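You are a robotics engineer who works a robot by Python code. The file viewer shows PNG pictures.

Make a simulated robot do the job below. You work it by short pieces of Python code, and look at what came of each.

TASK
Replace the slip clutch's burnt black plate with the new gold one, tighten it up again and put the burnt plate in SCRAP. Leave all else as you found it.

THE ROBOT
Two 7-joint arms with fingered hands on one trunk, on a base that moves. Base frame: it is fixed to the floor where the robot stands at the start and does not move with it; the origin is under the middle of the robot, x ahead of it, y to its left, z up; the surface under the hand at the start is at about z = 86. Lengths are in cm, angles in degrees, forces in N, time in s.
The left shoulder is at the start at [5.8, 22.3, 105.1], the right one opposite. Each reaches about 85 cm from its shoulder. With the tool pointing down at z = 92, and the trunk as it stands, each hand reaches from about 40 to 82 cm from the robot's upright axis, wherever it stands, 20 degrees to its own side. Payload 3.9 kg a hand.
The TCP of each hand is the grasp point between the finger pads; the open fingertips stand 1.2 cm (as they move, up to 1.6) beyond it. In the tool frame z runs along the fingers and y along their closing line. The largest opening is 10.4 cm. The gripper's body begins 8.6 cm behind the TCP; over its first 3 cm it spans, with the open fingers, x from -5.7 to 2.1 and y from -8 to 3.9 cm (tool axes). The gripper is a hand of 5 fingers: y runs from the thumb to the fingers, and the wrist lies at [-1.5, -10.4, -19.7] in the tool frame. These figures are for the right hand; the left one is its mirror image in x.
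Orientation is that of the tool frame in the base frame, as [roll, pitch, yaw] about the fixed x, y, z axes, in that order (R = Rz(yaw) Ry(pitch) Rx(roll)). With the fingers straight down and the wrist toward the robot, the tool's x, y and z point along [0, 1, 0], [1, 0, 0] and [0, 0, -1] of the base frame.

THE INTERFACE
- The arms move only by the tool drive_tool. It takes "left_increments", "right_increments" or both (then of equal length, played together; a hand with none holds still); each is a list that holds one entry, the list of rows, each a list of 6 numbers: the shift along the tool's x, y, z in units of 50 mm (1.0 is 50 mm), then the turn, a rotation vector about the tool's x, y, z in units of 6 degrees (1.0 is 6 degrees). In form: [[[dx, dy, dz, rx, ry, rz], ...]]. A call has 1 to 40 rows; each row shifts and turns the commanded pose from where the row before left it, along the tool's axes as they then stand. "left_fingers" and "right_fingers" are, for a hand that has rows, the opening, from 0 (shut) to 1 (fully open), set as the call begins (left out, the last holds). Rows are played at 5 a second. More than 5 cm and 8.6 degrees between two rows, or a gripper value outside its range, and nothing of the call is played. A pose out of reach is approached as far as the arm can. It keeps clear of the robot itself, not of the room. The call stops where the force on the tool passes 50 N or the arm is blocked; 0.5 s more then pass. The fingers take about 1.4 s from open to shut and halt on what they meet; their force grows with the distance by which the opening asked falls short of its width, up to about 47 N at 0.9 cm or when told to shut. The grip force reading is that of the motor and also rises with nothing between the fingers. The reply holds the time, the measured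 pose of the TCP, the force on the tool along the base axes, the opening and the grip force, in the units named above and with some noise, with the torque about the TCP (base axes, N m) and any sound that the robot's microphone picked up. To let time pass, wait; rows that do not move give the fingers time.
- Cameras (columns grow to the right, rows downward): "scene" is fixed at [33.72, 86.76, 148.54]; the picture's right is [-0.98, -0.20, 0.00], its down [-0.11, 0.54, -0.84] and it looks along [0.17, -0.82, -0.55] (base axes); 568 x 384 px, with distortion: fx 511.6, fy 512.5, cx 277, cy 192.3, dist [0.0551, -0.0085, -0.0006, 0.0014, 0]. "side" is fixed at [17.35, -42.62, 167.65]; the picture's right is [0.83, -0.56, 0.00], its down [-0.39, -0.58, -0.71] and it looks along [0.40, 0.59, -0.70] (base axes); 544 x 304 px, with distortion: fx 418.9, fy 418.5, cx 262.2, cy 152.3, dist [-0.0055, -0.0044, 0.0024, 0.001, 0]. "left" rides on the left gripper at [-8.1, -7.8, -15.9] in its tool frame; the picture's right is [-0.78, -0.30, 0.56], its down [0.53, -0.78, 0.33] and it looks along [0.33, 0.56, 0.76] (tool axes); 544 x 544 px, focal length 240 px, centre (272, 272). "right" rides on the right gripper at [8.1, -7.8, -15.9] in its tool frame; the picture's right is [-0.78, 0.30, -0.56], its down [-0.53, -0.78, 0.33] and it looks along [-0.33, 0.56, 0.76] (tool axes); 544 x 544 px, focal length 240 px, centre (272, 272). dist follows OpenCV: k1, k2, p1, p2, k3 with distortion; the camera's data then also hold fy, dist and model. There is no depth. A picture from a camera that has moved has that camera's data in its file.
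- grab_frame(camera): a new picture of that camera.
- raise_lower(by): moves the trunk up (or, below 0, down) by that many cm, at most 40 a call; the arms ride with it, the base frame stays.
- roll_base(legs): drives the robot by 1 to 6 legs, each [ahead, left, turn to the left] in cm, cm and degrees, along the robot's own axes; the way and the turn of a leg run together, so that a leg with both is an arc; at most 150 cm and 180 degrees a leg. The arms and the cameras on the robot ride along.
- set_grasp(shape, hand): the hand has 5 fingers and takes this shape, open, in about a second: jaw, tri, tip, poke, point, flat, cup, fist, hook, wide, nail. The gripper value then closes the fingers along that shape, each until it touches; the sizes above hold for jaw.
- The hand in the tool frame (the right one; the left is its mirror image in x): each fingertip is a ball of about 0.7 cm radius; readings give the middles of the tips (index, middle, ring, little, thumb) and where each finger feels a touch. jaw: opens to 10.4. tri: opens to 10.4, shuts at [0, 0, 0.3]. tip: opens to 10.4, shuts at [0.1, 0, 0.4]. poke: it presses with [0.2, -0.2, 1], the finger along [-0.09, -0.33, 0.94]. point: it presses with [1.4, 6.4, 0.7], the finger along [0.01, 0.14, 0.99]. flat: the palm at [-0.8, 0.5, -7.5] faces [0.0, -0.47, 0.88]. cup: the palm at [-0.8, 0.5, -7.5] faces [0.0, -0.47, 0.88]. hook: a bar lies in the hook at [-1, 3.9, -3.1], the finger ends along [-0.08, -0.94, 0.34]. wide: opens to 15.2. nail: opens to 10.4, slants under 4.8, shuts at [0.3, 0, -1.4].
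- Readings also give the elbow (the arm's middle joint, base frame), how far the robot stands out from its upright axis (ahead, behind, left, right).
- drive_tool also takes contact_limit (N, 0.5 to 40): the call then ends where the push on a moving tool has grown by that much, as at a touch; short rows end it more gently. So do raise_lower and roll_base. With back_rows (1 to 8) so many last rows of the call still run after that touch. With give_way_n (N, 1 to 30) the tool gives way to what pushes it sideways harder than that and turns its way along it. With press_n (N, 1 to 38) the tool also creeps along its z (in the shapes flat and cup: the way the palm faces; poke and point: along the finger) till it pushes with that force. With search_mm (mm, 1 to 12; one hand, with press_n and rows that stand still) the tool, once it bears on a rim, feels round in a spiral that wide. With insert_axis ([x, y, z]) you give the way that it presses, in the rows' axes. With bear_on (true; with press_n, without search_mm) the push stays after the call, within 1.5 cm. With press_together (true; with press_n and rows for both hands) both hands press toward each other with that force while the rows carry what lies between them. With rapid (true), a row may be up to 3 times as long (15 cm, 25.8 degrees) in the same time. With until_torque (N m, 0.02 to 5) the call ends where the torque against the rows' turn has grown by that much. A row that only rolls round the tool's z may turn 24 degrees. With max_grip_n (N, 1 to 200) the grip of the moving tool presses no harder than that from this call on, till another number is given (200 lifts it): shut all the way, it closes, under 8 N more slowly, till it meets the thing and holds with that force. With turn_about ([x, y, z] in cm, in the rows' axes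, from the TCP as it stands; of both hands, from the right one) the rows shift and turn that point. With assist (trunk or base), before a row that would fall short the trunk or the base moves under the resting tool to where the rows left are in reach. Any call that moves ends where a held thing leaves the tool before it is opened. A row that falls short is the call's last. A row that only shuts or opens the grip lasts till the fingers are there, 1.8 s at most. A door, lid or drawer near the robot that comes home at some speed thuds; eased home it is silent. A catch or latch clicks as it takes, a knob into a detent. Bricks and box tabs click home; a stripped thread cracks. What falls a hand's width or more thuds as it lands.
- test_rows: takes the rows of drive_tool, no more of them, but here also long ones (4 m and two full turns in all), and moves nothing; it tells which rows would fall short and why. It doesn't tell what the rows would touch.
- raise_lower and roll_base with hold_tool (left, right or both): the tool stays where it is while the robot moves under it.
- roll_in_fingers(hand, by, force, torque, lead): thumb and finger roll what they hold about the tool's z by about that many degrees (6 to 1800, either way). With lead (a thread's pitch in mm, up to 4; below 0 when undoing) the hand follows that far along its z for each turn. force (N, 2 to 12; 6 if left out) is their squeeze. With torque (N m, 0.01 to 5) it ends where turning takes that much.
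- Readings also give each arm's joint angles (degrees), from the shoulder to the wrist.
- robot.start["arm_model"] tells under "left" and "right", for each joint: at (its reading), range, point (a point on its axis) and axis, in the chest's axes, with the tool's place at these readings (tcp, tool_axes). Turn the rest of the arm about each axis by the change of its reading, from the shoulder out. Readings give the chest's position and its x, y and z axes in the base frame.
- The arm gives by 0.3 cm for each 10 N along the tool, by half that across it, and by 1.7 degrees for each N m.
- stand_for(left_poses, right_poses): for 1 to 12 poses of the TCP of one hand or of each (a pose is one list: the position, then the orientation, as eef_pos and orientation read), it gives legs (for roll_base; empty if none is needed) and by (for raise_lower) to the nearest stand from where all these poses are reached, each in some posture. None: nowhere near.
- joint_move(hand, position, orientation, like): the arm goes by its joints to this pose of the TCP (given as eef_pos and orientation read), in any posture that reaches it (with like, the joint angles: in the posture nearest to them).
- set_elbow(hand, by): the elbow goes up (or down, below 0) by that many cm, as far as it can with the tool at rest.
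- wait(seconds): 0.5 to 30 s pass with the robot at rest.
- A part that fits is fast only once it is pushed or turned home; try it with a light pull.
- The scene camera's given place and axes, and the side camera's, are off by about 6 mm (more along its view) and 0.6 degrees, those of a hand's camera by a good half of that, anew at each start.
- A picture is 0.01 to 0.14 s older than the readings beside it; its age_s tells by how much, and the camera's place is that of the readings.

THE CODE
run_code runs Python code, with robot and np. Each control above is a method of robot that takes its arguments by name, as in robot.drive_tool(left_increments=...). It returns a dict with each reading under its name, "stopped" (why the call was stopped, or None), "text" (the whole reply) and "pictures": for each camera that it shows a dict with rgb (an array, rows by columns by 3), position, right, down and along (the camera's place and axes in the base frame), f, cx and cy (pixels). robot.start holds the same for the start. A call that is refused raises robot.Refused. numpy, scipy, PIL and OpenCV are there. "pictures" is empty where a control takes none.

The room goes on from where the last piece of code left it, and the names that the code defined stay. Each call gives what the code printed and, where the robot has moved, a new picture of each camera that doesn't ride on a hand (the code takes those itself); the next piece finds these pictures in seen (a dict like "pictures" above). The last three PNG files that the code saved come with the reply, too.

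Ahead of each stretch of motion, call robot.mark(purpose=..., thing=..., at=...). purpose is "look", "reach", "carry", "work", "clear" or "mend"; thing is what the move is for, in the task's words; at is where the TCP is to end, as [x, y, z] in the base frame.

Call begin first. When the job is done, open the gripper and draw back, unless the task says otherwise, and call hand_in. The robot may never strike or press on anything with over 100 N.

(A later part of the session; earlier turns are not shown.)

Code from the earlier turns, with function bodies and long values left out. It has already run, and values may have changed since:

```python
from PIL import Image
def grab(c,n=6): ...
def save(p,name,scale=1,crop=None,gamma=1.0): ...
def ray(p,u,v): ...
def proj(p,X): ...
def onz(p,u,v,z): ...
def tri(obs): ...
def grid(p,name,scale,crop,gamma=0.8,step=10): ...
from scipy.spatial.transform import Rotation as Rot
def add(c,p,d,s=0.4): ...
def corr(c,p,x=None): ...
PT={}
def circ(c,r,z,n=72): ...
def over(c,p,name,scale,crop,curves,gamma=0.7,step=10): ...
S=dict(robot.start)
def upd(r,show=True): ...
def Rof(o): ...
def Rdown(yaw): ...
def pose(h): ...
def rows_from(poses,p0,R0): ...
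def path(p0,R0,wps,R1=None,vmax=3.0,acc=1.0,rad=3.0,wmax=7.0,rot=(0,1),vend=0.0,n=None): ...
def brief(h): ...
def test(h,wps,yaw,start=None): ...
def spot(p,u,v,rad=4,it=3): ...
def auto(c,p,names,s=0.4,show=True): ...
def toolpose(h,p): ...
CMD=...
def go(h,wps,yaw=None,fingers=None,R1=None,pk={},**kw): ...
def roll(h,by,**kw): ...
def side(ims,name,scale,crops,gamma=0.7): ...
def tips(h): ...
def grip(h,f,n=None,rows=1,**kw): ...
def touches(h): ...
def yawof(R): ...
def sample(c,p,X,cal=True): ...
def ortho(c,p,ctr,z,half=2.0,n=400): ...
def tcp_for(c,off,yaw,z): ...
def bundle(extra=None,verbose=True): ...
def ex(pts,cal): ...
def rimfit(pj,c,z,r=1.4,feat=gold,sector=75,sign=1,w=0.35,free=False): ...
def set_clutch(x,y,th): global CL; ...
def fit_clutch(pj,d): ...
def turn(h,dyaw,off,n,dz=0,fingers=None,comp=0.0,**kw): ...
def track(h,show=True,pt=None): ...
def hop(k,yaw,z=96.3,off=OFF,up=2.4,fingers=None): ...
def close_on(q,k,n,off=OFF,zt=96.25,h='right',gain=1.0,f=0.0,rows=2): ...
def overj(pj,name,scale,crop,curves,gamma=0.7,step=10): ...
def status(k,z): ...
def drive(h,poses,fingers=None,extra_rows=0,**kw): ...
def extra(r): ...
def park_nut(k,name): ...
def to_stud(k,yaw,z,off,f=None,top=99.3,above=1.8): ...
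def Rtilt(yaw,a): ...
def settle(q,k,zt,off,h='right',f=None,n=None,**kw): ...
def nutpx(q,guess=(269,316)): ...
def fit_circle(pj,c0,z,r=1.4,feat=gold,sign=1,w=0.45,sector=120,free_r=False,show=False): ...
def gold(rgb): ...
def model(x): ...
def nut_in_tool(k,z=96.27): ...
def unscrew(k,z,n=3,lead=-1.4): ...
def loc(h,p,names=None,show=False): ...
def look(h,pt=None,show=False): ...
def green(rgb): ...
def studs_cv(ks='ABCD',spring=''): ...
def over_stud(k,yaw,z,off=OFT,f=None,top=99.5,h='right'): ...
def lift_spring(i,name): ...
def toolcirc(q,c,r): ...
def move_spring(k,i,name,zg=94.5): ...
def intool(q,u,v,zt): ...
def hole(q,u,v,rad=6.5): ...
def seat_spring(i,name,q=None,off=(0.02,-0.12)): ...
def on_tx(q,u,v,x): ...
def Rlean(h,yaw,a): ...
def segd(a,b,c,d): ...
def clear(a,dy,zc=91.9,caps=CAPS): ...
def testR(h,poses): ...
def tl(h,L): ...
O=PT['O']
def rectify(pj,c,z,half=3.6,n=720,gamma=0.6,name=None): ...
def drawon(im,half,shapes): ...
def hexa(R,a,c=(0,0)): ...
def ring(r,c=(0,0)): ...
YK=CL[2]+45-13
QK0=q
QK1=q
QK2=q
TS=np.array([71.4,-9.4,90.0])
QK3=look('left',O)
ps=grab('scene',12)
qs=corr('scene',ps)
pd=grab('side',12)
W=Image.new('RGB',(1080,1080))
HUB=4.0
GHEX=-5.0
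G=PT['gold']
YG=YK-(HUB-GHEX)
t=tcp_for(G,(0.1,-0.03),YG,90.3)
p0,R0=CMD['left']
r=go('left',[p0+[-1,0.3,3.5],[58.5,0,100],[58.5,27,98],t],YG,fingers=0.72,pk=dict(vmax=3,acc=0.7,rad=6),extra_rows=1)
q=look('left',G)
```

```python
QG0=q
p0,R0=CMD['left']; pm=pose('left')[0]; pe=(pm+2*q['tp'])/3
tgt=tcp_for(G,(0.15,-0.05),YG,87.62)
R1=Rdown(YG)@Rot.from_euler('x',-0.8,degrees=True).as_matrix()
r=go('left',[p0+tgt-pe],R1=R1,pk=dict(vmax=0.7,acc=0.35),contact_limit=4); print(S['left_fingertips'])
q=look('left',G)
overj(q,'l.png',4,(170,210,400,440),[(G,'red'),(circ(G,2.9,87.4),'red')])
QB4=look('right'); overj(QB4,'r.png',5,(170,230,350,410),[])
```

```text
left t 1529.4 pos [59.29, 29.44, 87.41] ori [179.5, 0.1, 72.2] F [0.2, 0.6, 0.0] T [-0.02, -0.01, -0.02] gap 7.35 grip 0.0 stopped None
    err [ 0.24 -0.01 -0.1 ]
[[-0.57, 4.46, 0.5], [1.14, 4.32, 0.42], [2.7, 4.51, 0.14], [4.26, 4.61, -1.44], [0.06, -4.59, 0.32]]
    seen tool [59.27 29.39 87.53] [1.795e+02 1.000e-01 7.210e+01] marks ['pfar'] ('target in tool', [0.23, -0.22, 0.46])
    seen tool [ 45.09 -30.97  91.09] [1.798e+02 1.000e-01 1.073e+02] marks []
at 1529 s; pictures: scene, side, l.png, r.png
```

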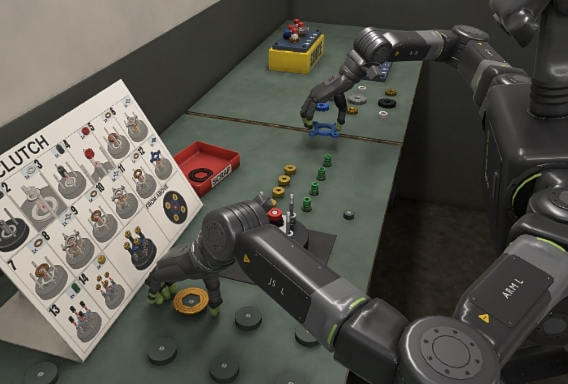

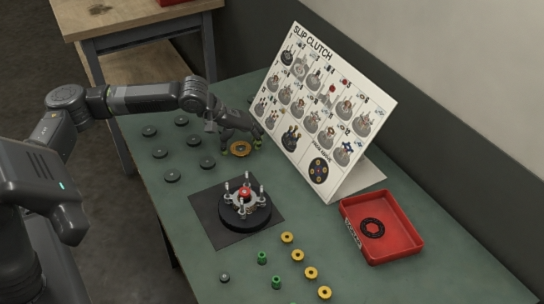

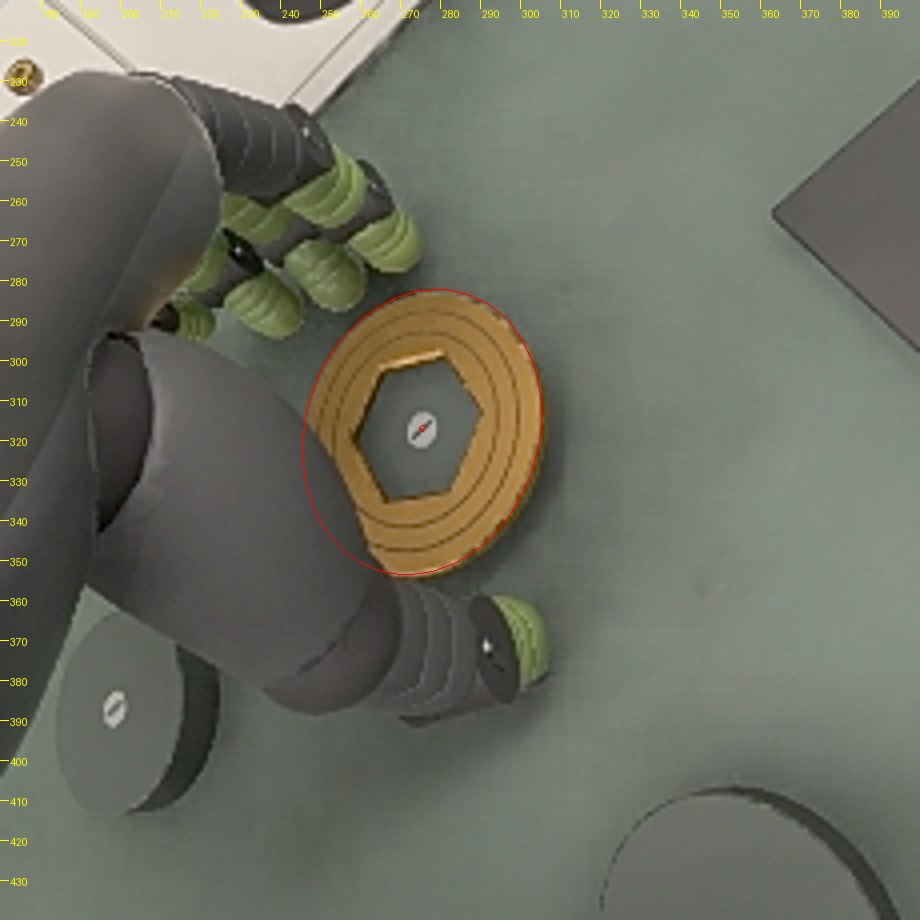

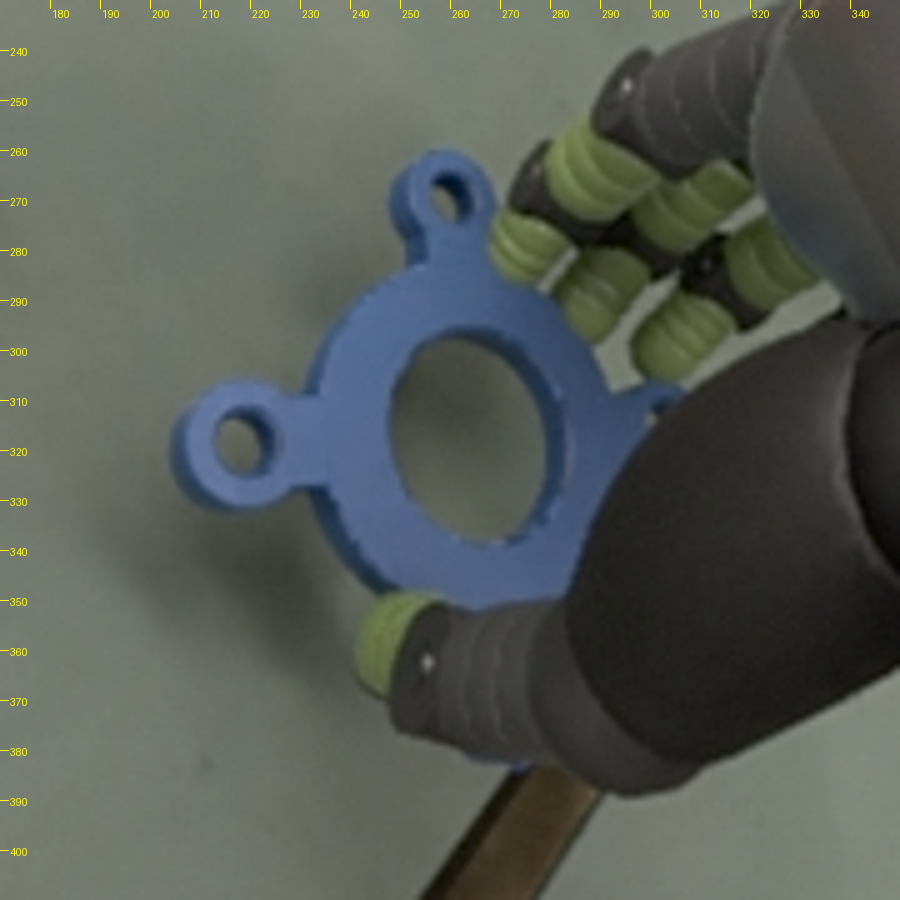

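```python
r=close_on(q,G,9,off=(0.15,-0.03),zt=87.68,h='left',f=0.452,rows=3); print(S['left_fingertips'])
q=look('left',G); QG1=q
overj(q,'l.png',6,(190,235,350,400),[(G,'red'),(circ(G,2.9,87.4),'red')])
```

```text
left t 1530.7 pos [58.97, 29.69, 87.47] ori [179.5, 0.1, 72.2] F [0.7, 0.0, 0.1] T [0.0, 0.02, -0.01] gap 5.12 grip 8.6 stopped None
    err [ 0.07  0.11 -0.19]
    tips [-0.54, 3.33, 0.39] [0.01, -3.24, 0.3] touch ['left_touch: [[-0.5, 2.85, 0.33], [0.92, 2.88, 0.31], -, -, [-0.07, -2.73, 0.31]]'] ['left_mean force: [-0.06, 0.13, -0.03]']
[[-0.54, 3.33, 0.39], [1.07, 3.34, 0.36], [2.76, 2.93, 0.07], [4.24, 3.02, -1.16], [0.01, -3.24, 0.3]]
    seen tool [59.08 29.52 87.73] [1.794e+02 1.000e-01 7.220e+01] marks ['gold', 'pm1', 'pfar'] ('target in tool', [0.16, -0.0, 0.67])
at 1531 s; pictures: scene, side, l.png
```

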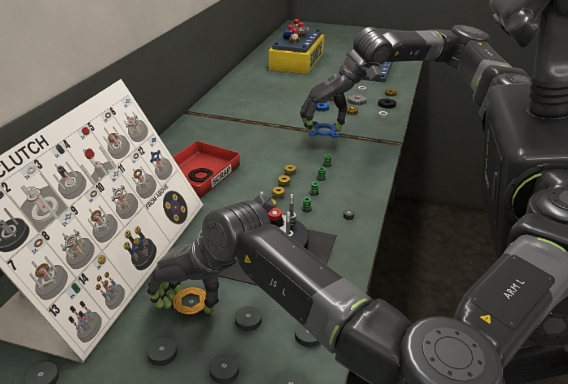

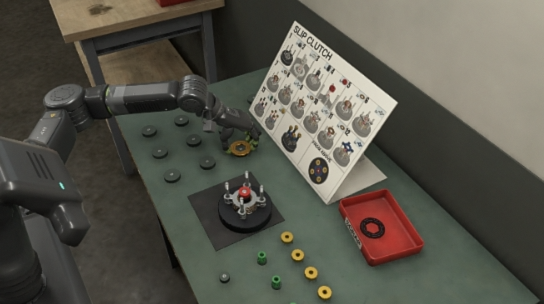

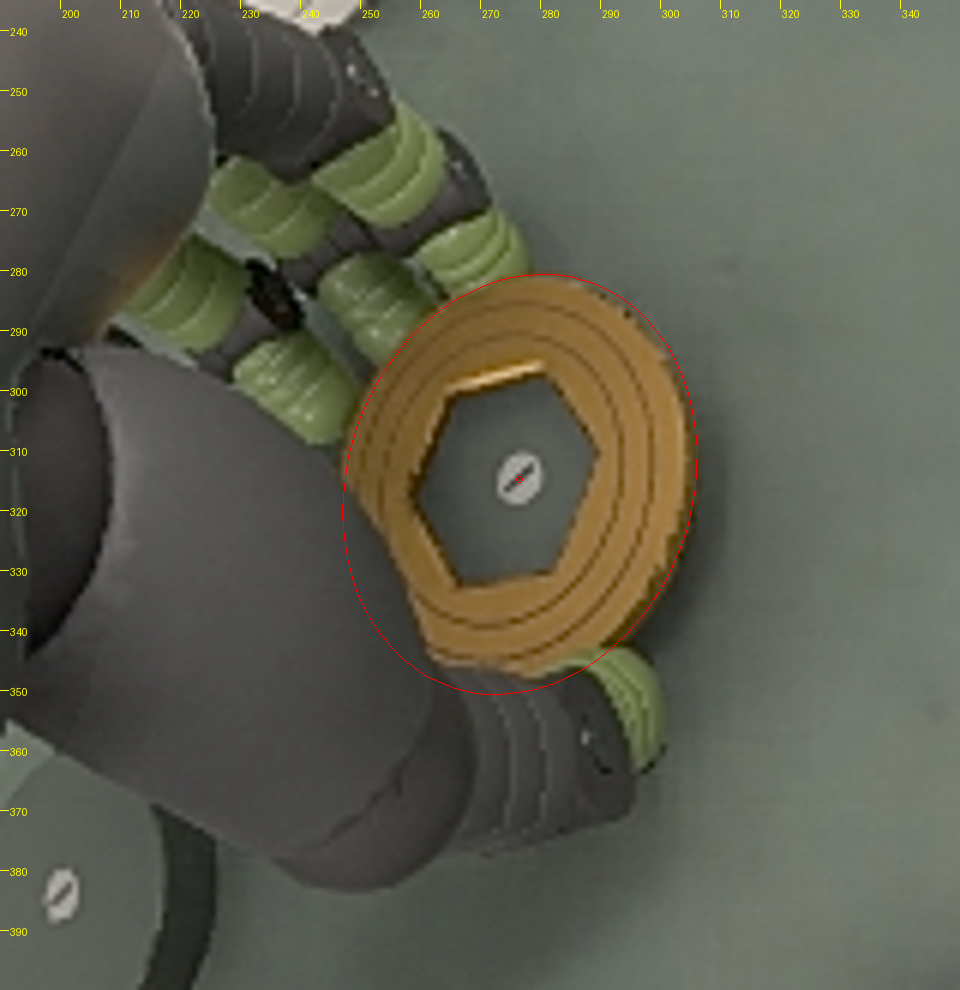

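```python
robot.mark(purpose='carry',thing='new gold plate onto the hub',at=[float(O[0]),float(O[1]),92.1])
p0,R0=CMD['left']
RK=Rdown(YK)@Rot.from_euler('x',-0.8,degrees=True).as_matrix()
t=tcp_for(O,(0.15,0.0),YK,98.0)
r=go('left',[p0+[0,0,4],[55,21,100],[t[0],t[1],100.0],t],R1=RK,pk=dict(vmax=2.5,acc=0.5,rad=3.5,rot=(0.1,0.8)),extra_rows=1); tips('left')
from scipy.optimize import minimize
from scipy.ndimage import map_coordinates, gaussian_filter
def plate_fit(q,x0=(0.15,0,0.3,0,0),rs=(2.0,2.44),sign=1,show=True,free_r=False):
    """pose of a grooved plate's top in the tool frame: x,y,z, tilt about x and y"""
    g=q['rgb'].astype(float).mean(2); D=sign*(gaussian_filter(g,1.6)-gaussian_filter(g,0.5))
    D=np.clip(D,-8,8); t=np.linspace(0,2*np.pi,240,endpoint=False)
    def pts(x,r,t=t):
        R=Rot.from_euler('xy',x[3:5],degrees=True).as_matrix()
        return q['tp']+(np.array(x[:3])+np.stack([r*np.cos(t),r*np.sin(t),0*t],1)@R.T)@q['tR'].T
    def f(x):
        s=0
        for i,r in enumerate(rs):
            uv=proj(q,pts(x,r+(x[5+i] if free_r else 0)))-0.5; s+=map_coordinates(D,[uv[:,1],uv[:,0]],order=1).mean()
        return -s
    best=None; rng=np.random.default_rng(0); n=5+(len(rs) if free_r else 0)
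    sc=np.array([.1,.1,.15,3,3,.03,.03])[:n]; x0=np.r_[x0,0,0][:n]
    for k in range(8):
        s=minimize(lambda y:f(x0+y*sc),rng.normal(size=n)*(k>0),method='Powell',options=dict(xtol=0.01,ftol=1e-5))
        if best is None or s.fun<best.fun: best=s
    x=x0+best.x*sc
    if show: print('   plate in tool',np.round(x,2),'score',round(-best.fun,2))
    return x,pts
q=look('left',O); QG2=q
for qq in (QG0,): plate_fit(qq,(0.09,-0.13,3.1,0,0),free_r=True)
plate_fit(QG1); x,pts=plate_fit(q)
tt=np.linspace(0,2*np.pi,73)
overj(q,'l.png',5,(190,235,380,410),[(PT[k],'red') for k in 'ABCDO']+[(pts(x,2.9,tt),'cyan')])
```

```text
left t 1532.6 pos [57.04, 25.5, 95.97] ori [179.3, 0.2, 75.1] F [0.3, -0.7, -0.1] T [-0.01, 0.01, -0.01] gap 4.44 grip 0.1 stopped stopped in row 8 (left hand): the held thing left the tool; the commanded pose is now the measured one
    tips [-0.56, 3.13, 0.38] [-0.1, -3.15, 0.3] touch [] []
    seen tool [57.1  25.38 95.91] [1.793e+02 1.000e-01 7.510e+01] marks ['gold', 'pm1', 'pfar'] ('target in tool', [-15.65, -4.28, 2.14])
   plate in tool [ 0.07 -0.14  2.96 -0.1  -0.42 -0.    0.  ] score 12.15
   plate in tool [ 0.26 -0.    0.18  0.24 -0.68] score 9.07
   plate in tool [  0.19  -0.19  -0.66   5.04 -15.32] score 1.5
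at 1533 s; pictures: scene, side, l.png
```

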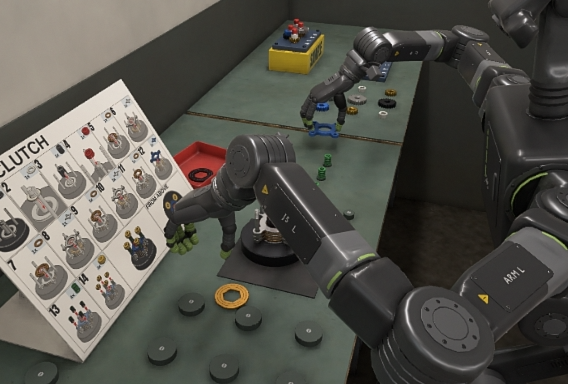

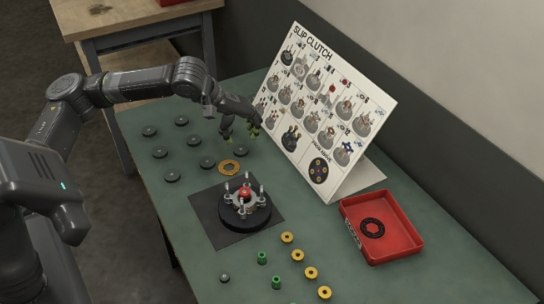

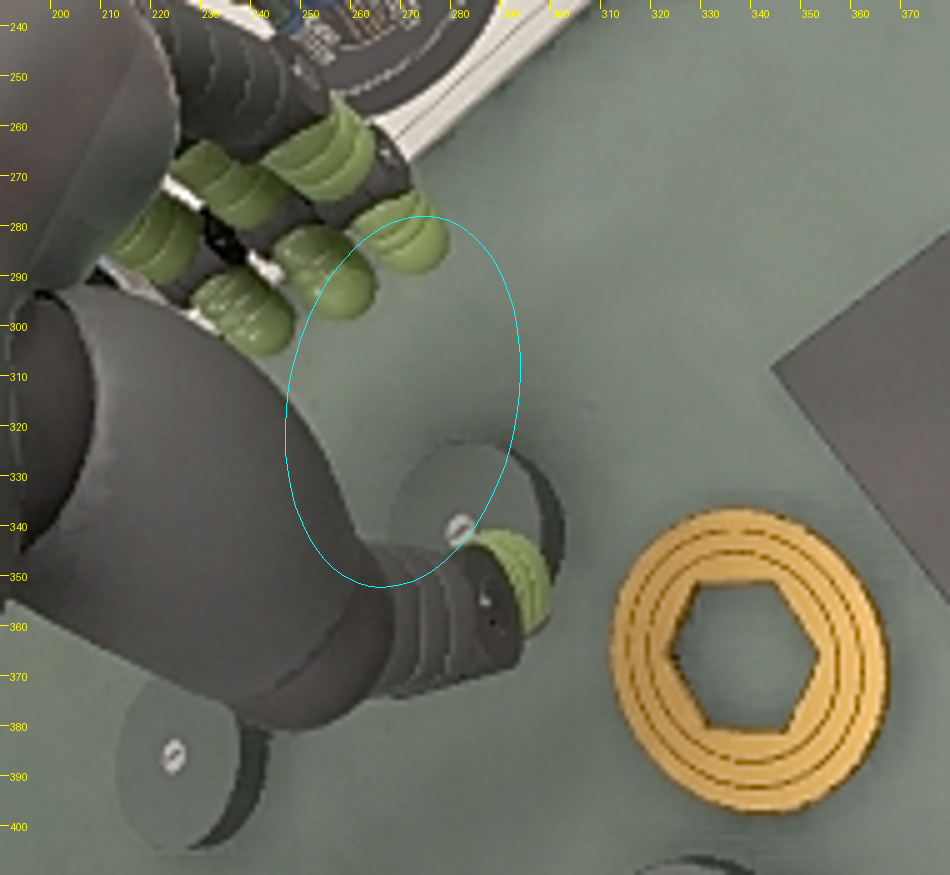

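```python
print([l for l in r['text'].split('\n') if not l.startswith(('left_','right_','chest','robot','stands','trunk'))])
for n,qq in (('K1',QK1),('K2',QK2),('K3',QK3)):
    print(n); plate_fit(qq,(0.1,0,0.4,0,0),sign=-1)
X0=onz(q,340,367,86.4); e=q['tR'].T@(X0-q['tp']); print(np.round(X0,2))
x,pts=plate_fit(q,(e[0],e[1],e[2],0.7,0))
GP=q['tp']+q['tR']@x[:3]; print('gold at',np.round(GP,2))
ps=grab('scene',10); qs=corr('scene',ps); pd=grab('side',10); qd=corr('side',pd)
W=Image.new('RGB',(1080,1080))
for i,p in enumerate((q,qs,qd)):
    W.paste(drawon(rectify(p,GP,GP[2],half=4.5,n=540,gamma=0.8),4.5,[(ring(2.9),'red')]),(540*(i%2),540*(i//2)))
W.save('w.png')
overj(qs,'s.png',8,(165,255,290,345),[(circ(GP,2.9,GP[2]),'red')])
```

```text
['clock: 1532.6', "left joints allow a turn about the tool's z of: [110.0, -160.0]", 'stopped in row 8 (left hand): the held thing left the tool; the commanded pose is now the measured one']
K1
   plate in tool [ 0.08 -0.1   0.41  0.54 -0.71] score 9.53
K2
   plate in tool [ 0.07 -0.13  0.37  0.72 -0.95] score 11.2
K3
   plate in tool [ 0.07 -0.12  0.39  0.47 -1.1 ] score 12.47
[52.98 26.17 86.4 ]
   plate in tool [-0.11 -4.11  9.51  0.39 -0.74] score 12.05
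gold at [53.22 26.29 86.35]
at 1533 s; pictures: w.png, s.png
```

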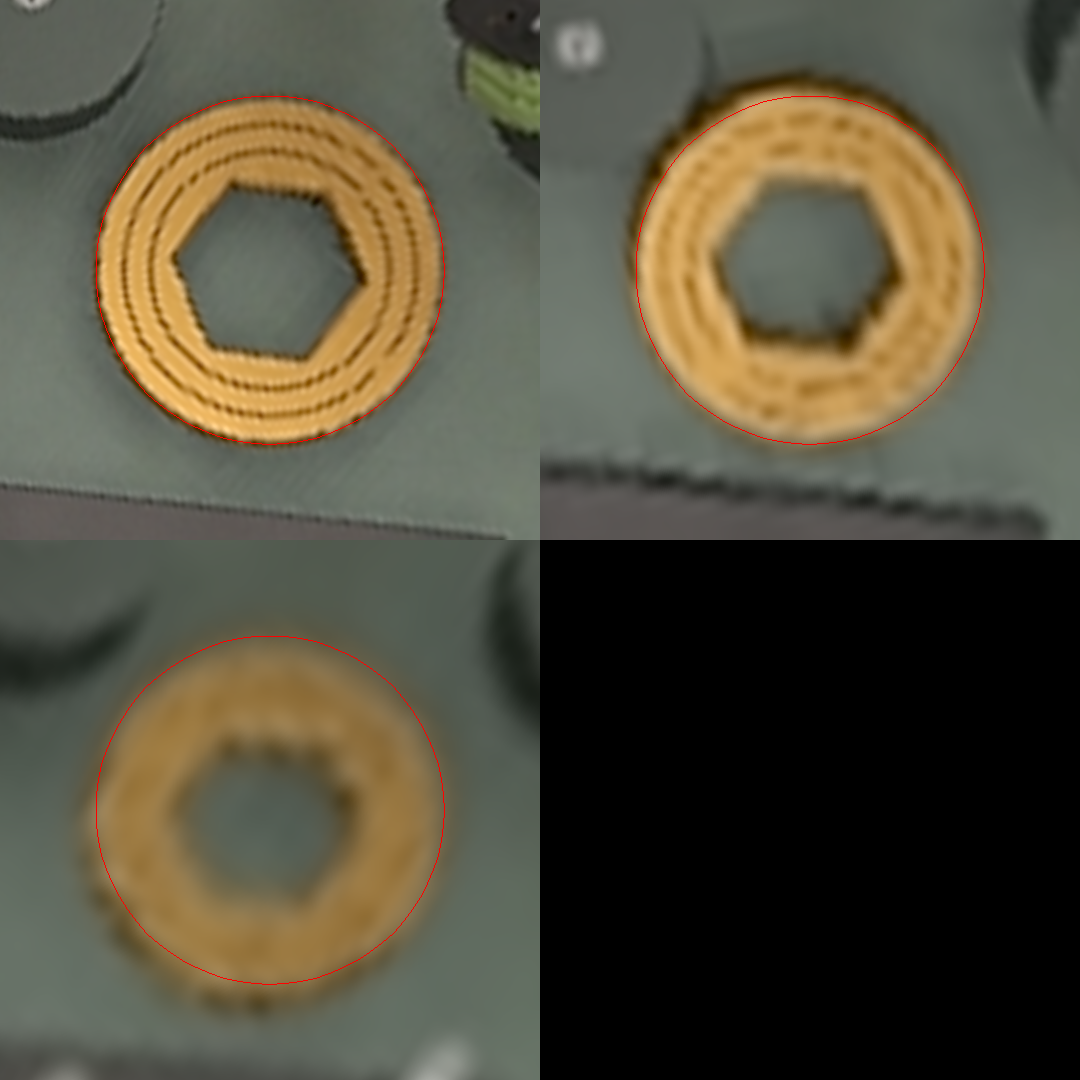

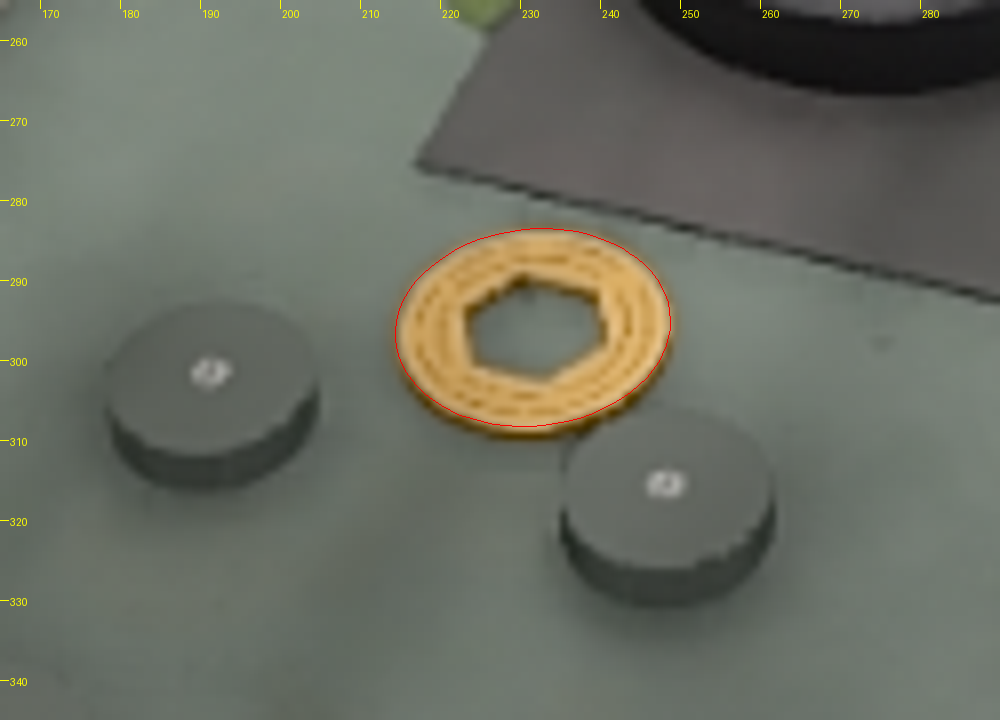

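```python
robot.mark(purpose='mend',thing='new gold plate, picked off the bench',at=[float(GP[0]),float(GP[1]),86.8])
r=upd(robot.set_grasp(shape='nail',hand='left'))
p0=CMD['left'][0]
r=go('left',[[GP[0]+0.5,GP[1],93.0],[GP[0],GP[1],89.3]],80,fingers=0.62,pk=dict(vmax=1.5,acc=0.4,rad=2.5),extra_rows=1); print(S['left_fingertips'])
q=look('left',GP); pm,Rm=pose('left'); T=np.array(S['left_fingertips'])
overj(q,'l.png',5,(190,235,380,410),[(circ(GP,2.9,GP[2]),'red')]+[(q['tp']+q['tR']@t,'cyan') for t in T])
ps=grab('scene',10); qs=corr('scene',ps); pd=grab('side',10); qd=corr('side',pd)
overj(qs,'s.png',9,(180,230,290,320),[(pm+Rm@t,'cyan') for t in T],gamma=0.6)
overj(qd,'d.png',14,(195,130,265,190),[(pm+Rm@t,'cyan') for t in T],gamma=0.6)
```

```text
left t 1536.2 pos [53.17, 26.16, 89.19] ori [179.7, 0.2, 79.9] F [-0.8, 0.4, -0.7] T [-0.01, 0.0, 0.02] gap 6.41 grip 0.1 stopped None
    err [-0.05 -0.13 -0.11]
[[-0.01, 3.93, -0.26], [0.92, -0.32, -4.8], [2.49, -0.71, -5.46], [3.63, -0.83, -6.22], [0.15, -4.07, -0.23]]
    seen tool [53.31 26.04 89.29] [179.8  -0.   79.6] marks ['pm2', 'pm3'] ('target in tool', [0.22, -0.14, 2.94])
at 1536 s; pictures: scene, side, l.png, s.png, d.png
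```

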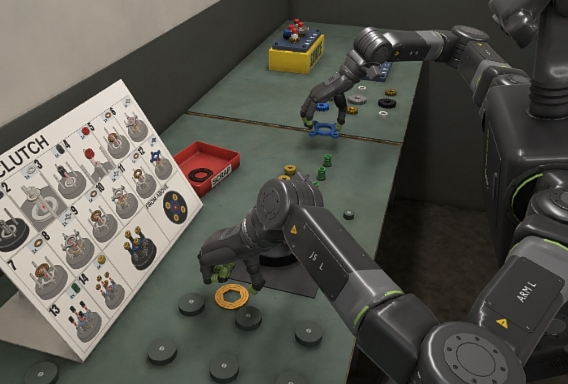

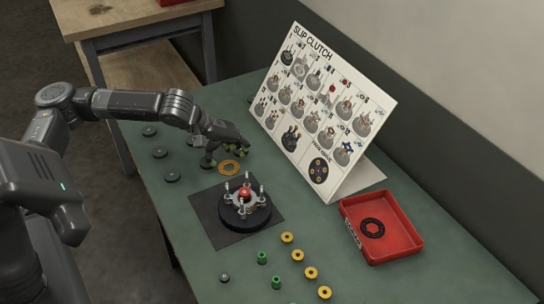

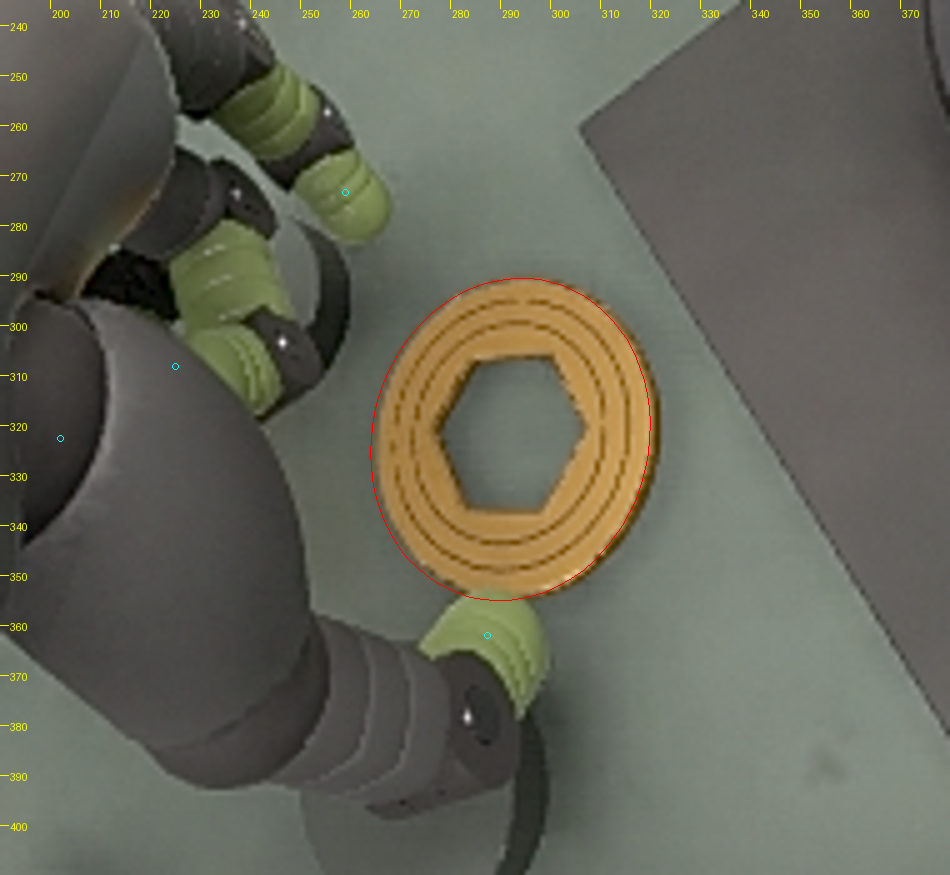

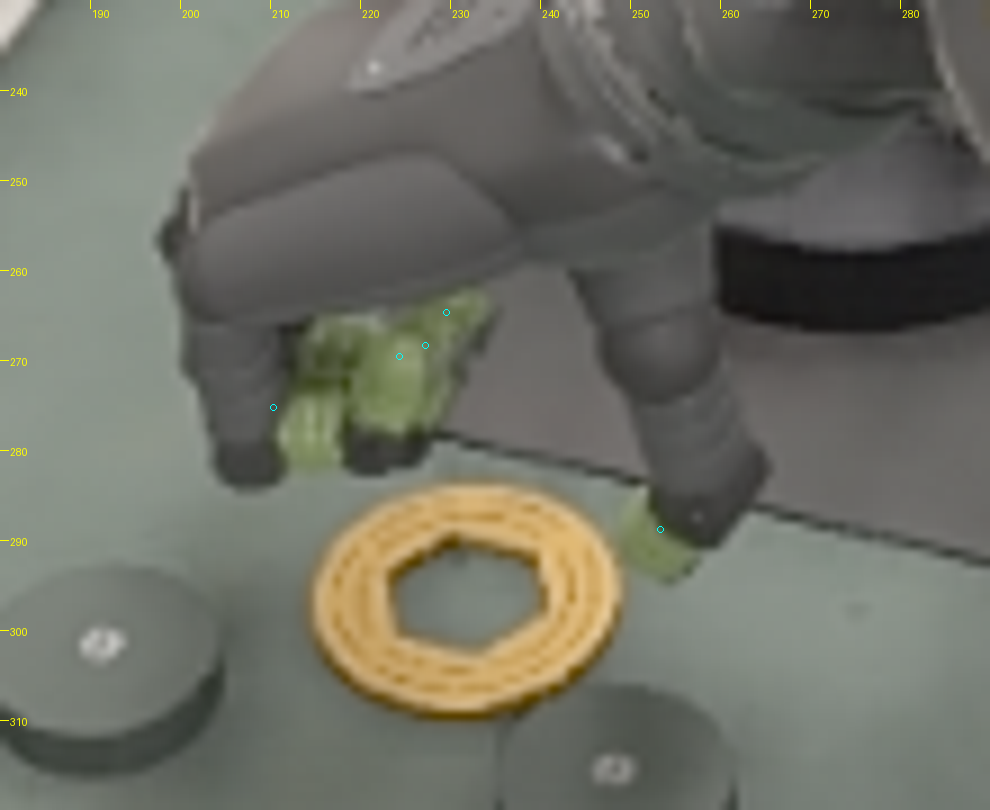

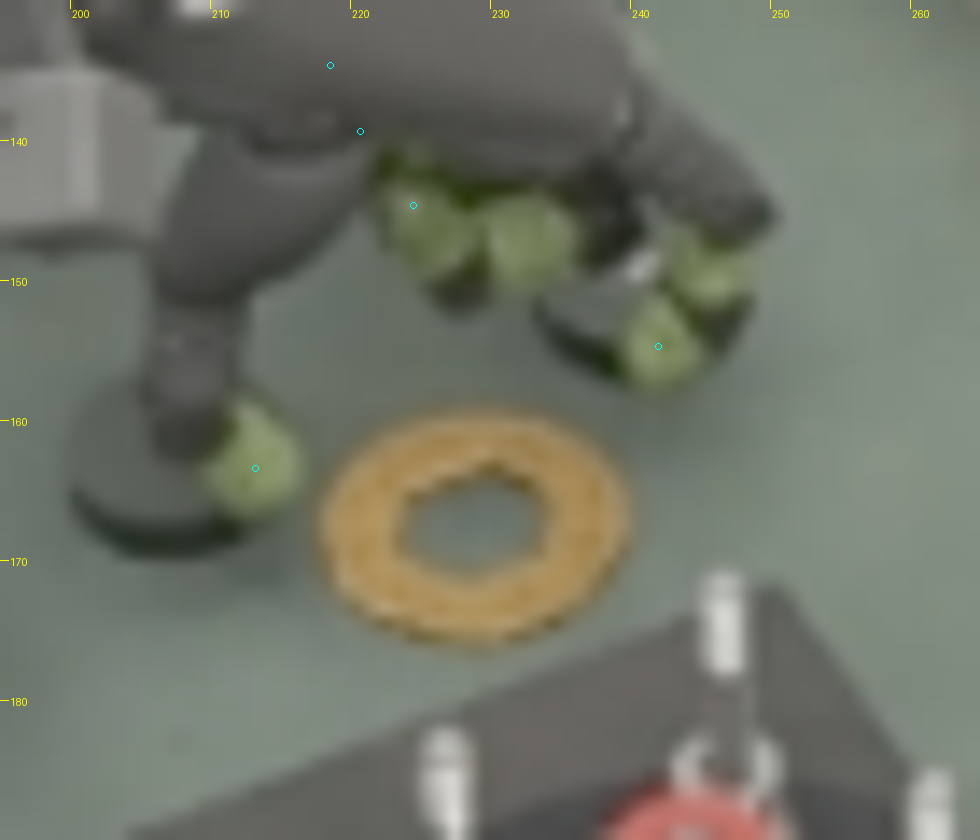

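```python
x,pts=plate_fit(q,(0.22,-0.14,2.94,0,0))
p0,R0=CMD['left']; X=q['tR'].T@(onz(q,*proj(q,q['tp']+q['tR']@x[:3])[0],86.38)-q['tp']); print(np.round(X,2))
d=R0@np.array([X[0]-0.07,X[1]+0.07,0])
r=go('left',[p0+d+[0,0,-1.0],p0+d+[0,0,-3.2]],pk=dict(vmax=0.3,acc=0.3,vend=0.2,rad=0.5),contact_limit=2.5); tips('left')
if r['stopped'] and S['left_eef_pos'][2]<87.0:
    r=drive('left',[],0.0,extra_rows=6,max_grip_n=6,press_n=3); tips('left'); CMD['left']=(pose('left')[0],R0)
q=look('left',GP); pm,Rm=pose('left'); T=np.array(S['left_fingertips'])
x,pts=plate_fit(q,(0.07,-0.07,S['left_eef_pos'][2]-86.4,0,0)); print('plate top',np.round(q['tp']+q['tR']@x[:3],2))
overj(q,'l.png',6,(190,235,350,400),[(circ(GP,2.9,GP[2]),'red')]+[(q['tp']+q['tR']@t,'cyan') for t in T])
ps=grab('scene',10); qs=corr('scene',ps); pd=grab('side',10); qd=corr('side',pd)
overj(qs,'s.png',9,(180,240,290,330),[(pm+Rm@t,'cyan') for t in T],gamma=0.6)
overj(qd,'d.png',14,(195,135,265,195),[(pm+Rm@t,'cyan') for t in T],gamma=0.6)
```

```text
plate in tool [ 0.19 -0.09  3.07  0.35  0.04] score 11.81
[ 0.12 -0.16  2.91]
left t 1538.8 pos [53.12, 26.41, 86.74] ori [179.7, 0.2, 79.6] F [1.0, 1.0, -0.3] T [0.01, 0.0, -0.01] gap 6.41 grip 0.1 stopped stopped in row 10 (left hand): the force on the tool changed by as much as was asked; the commanded pose now lies on the row's line, as far along as the tool got
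    tips [-0.01, 3.93, -0.26] [0.04, -4.04, -0.22] touch [] []
left t 1542.9 pos [53.08, 26.24, 85.91] ori [179.6, 0.2, 79.6] F [-0.3, -0.1, 0.8] T [0.02, 0.01, 0.02] gap 0.0 grip 6.1 stopped None
    tips [-0.49, 0.31, -1.41] [-0.32, -0.77, -1.47] touch [] ['left_mean force: [0.24, -0.16, -0.07]']
    seen tool [53.18 26.04 86.07] [1.797e+02 1.000e-01 7.960e+01] marks ['pm1', 'pm2'] ('target in tool', [0.25, -0.0, -0.28])
   plate in tool [ 0.23  0.06 -0.11 -0.34  0.2 ] score 7.56
plate top [53.28 26.26 86.18]
at 1543 s; pictures: scene, side, l.png, s.png, d.png
```

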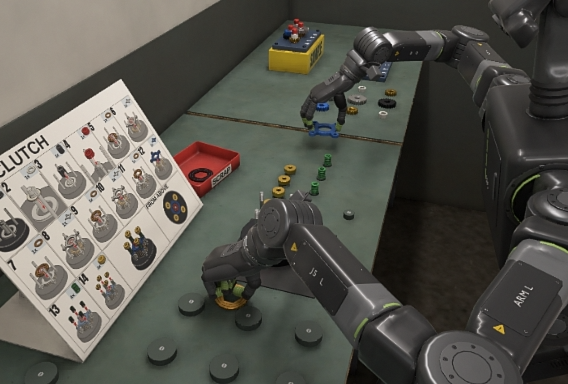

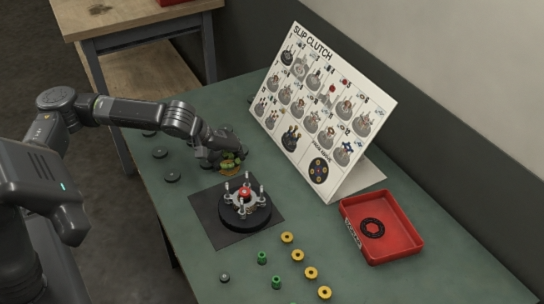

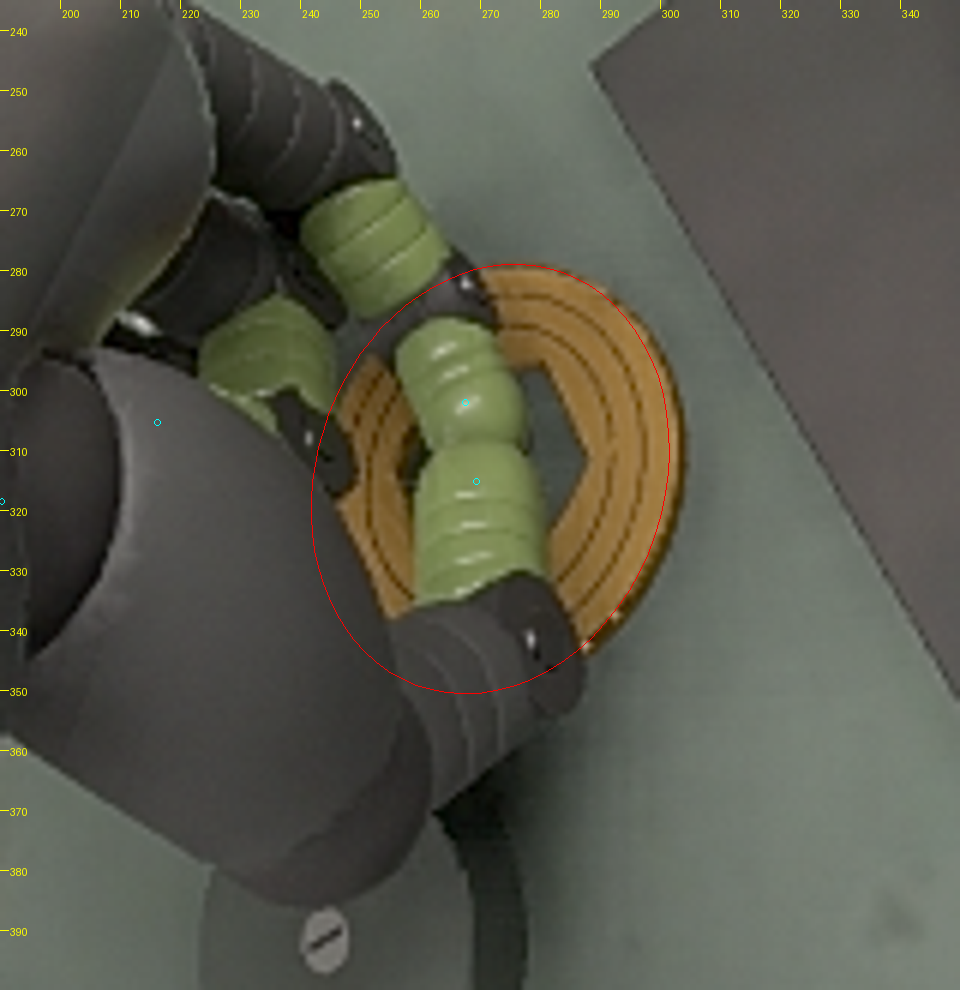

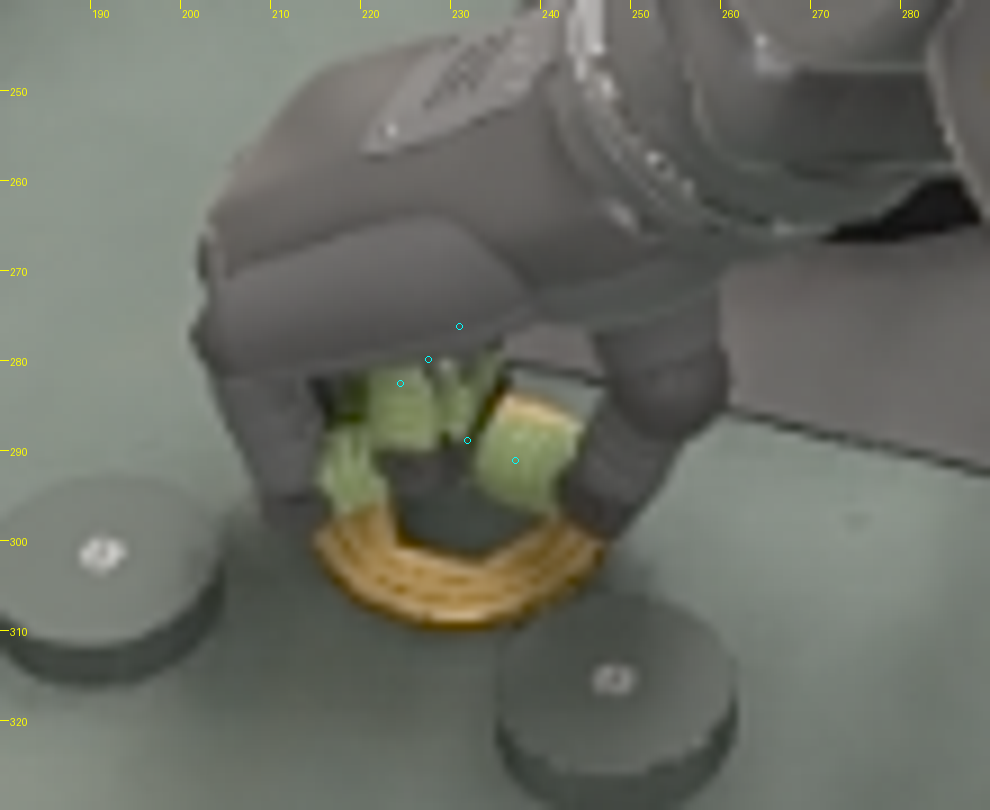

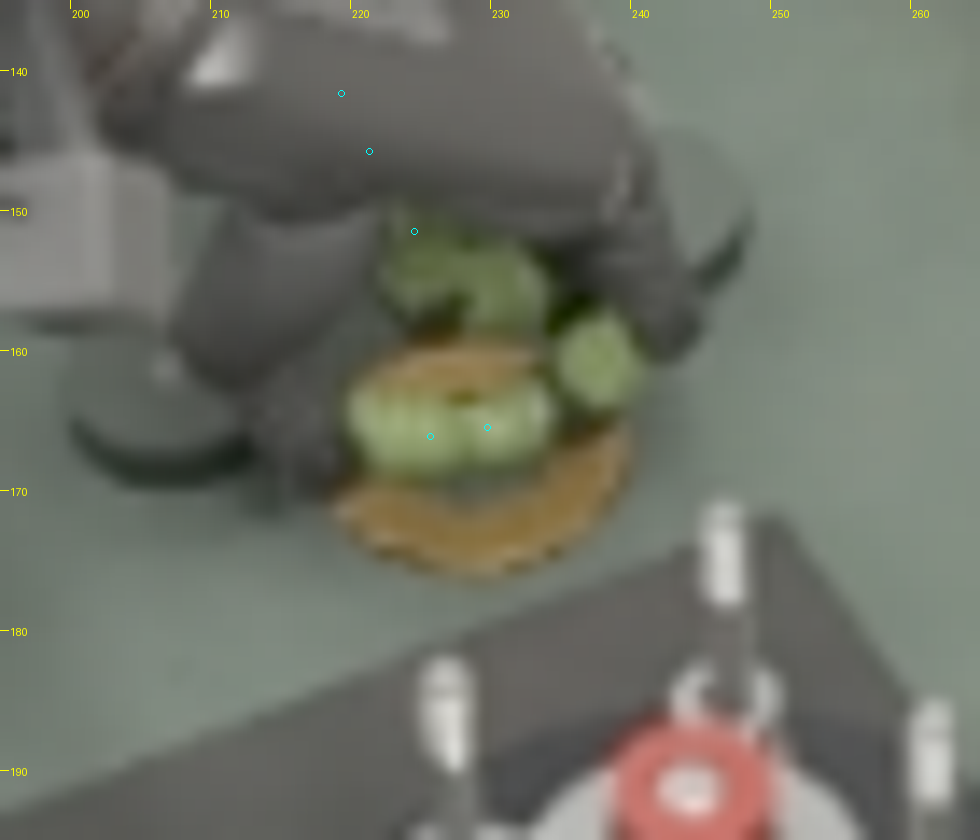

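```python
GHEX=-6.4; YN=GHEX+120
PC=np.array([GP[0]+2.165*np.cos(np.radians(GHEX+210)),GP[1]+2.165*np.sin(np.radians(GHEX+210)),86.38])
robot.mark(purpose='mend',thing='new gold plate, pinched across its ring',at=[float(PC[0]),float(PC[1]),85.9])
CMD['left']=pose('left'); p0=CMD['left'][0]
t=tcp_for(PC,(-0.2,-0.1),YN,87.0)
r=go('left',[p0+[0,0,1.8],[t[0],t[1],87.9],t],YN,fingers=0.25,pk=dict(vmax=0.7,acc=0.4,rad=1.0,rot=(0.2,0.9)),extra_rows=1); print(S['left_fingertips'])
q=look('left',PC); pm,Rm=pose('left'); T=np.array(S['left_fingertips'])
e=q['tR'].T@(GP-q['tp']); x,pts=plate_fit(q,(e[0],e[1],e[2],0,0)); print('plate top',np.round(q['tp']+q['tR']@x[:3],2))
overj(q,'l.png',6,(190,225,350,390),[(circ(GP,2.9,GP[2]),'red'),(PC,'red')]+[(q['tp']+q['tR']@t,'cyan') for t in T])
ps=grab('scene',10); qs=corr('scene',ps); pd=grab('side',10); qd=corr('side',pd)
overj(qs,'s.png',9,(190,240,300,330),[(pm+Rm@t,'cyan') for t in T],gamma=0.6)
overj(qd,'d.png',14,(190,135,260,195),[(pm+Rm@t,'cyan') for t in T],gamma=0.6)
```

```text
left t 1545.1 pos [51.24, 25.56, 87.23] ori [-180.0, -0.2, 114.0] F [0.0, -0.6, -0.6] T [0.01, 0.0, 0.02] gap 2.65 grip 0.1 stopped None
    err [-0.01 -0.08  0.23]
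[[-0.24, 2.1, -1.47], [0.88, -0.35, -4.66], [2.51, -0.79, -5.58], [3.62, -0.8, -6.28], [-0.35, -2.21, -1.48]]
    seen tool [51.31 25.46 87.21] [-179.8   -0.4  113.9] marks ['gold', 'pn1'] ('target in tool', [-0.02, -0.08, 0.83])
   plate in tool [-0.08  2.05  0.95 -0.    0.05] score 10.2
plate top [53.21 26.23 86.25]
at 1545 s; pictures: scene, side, l.png, s.png, d.png
```

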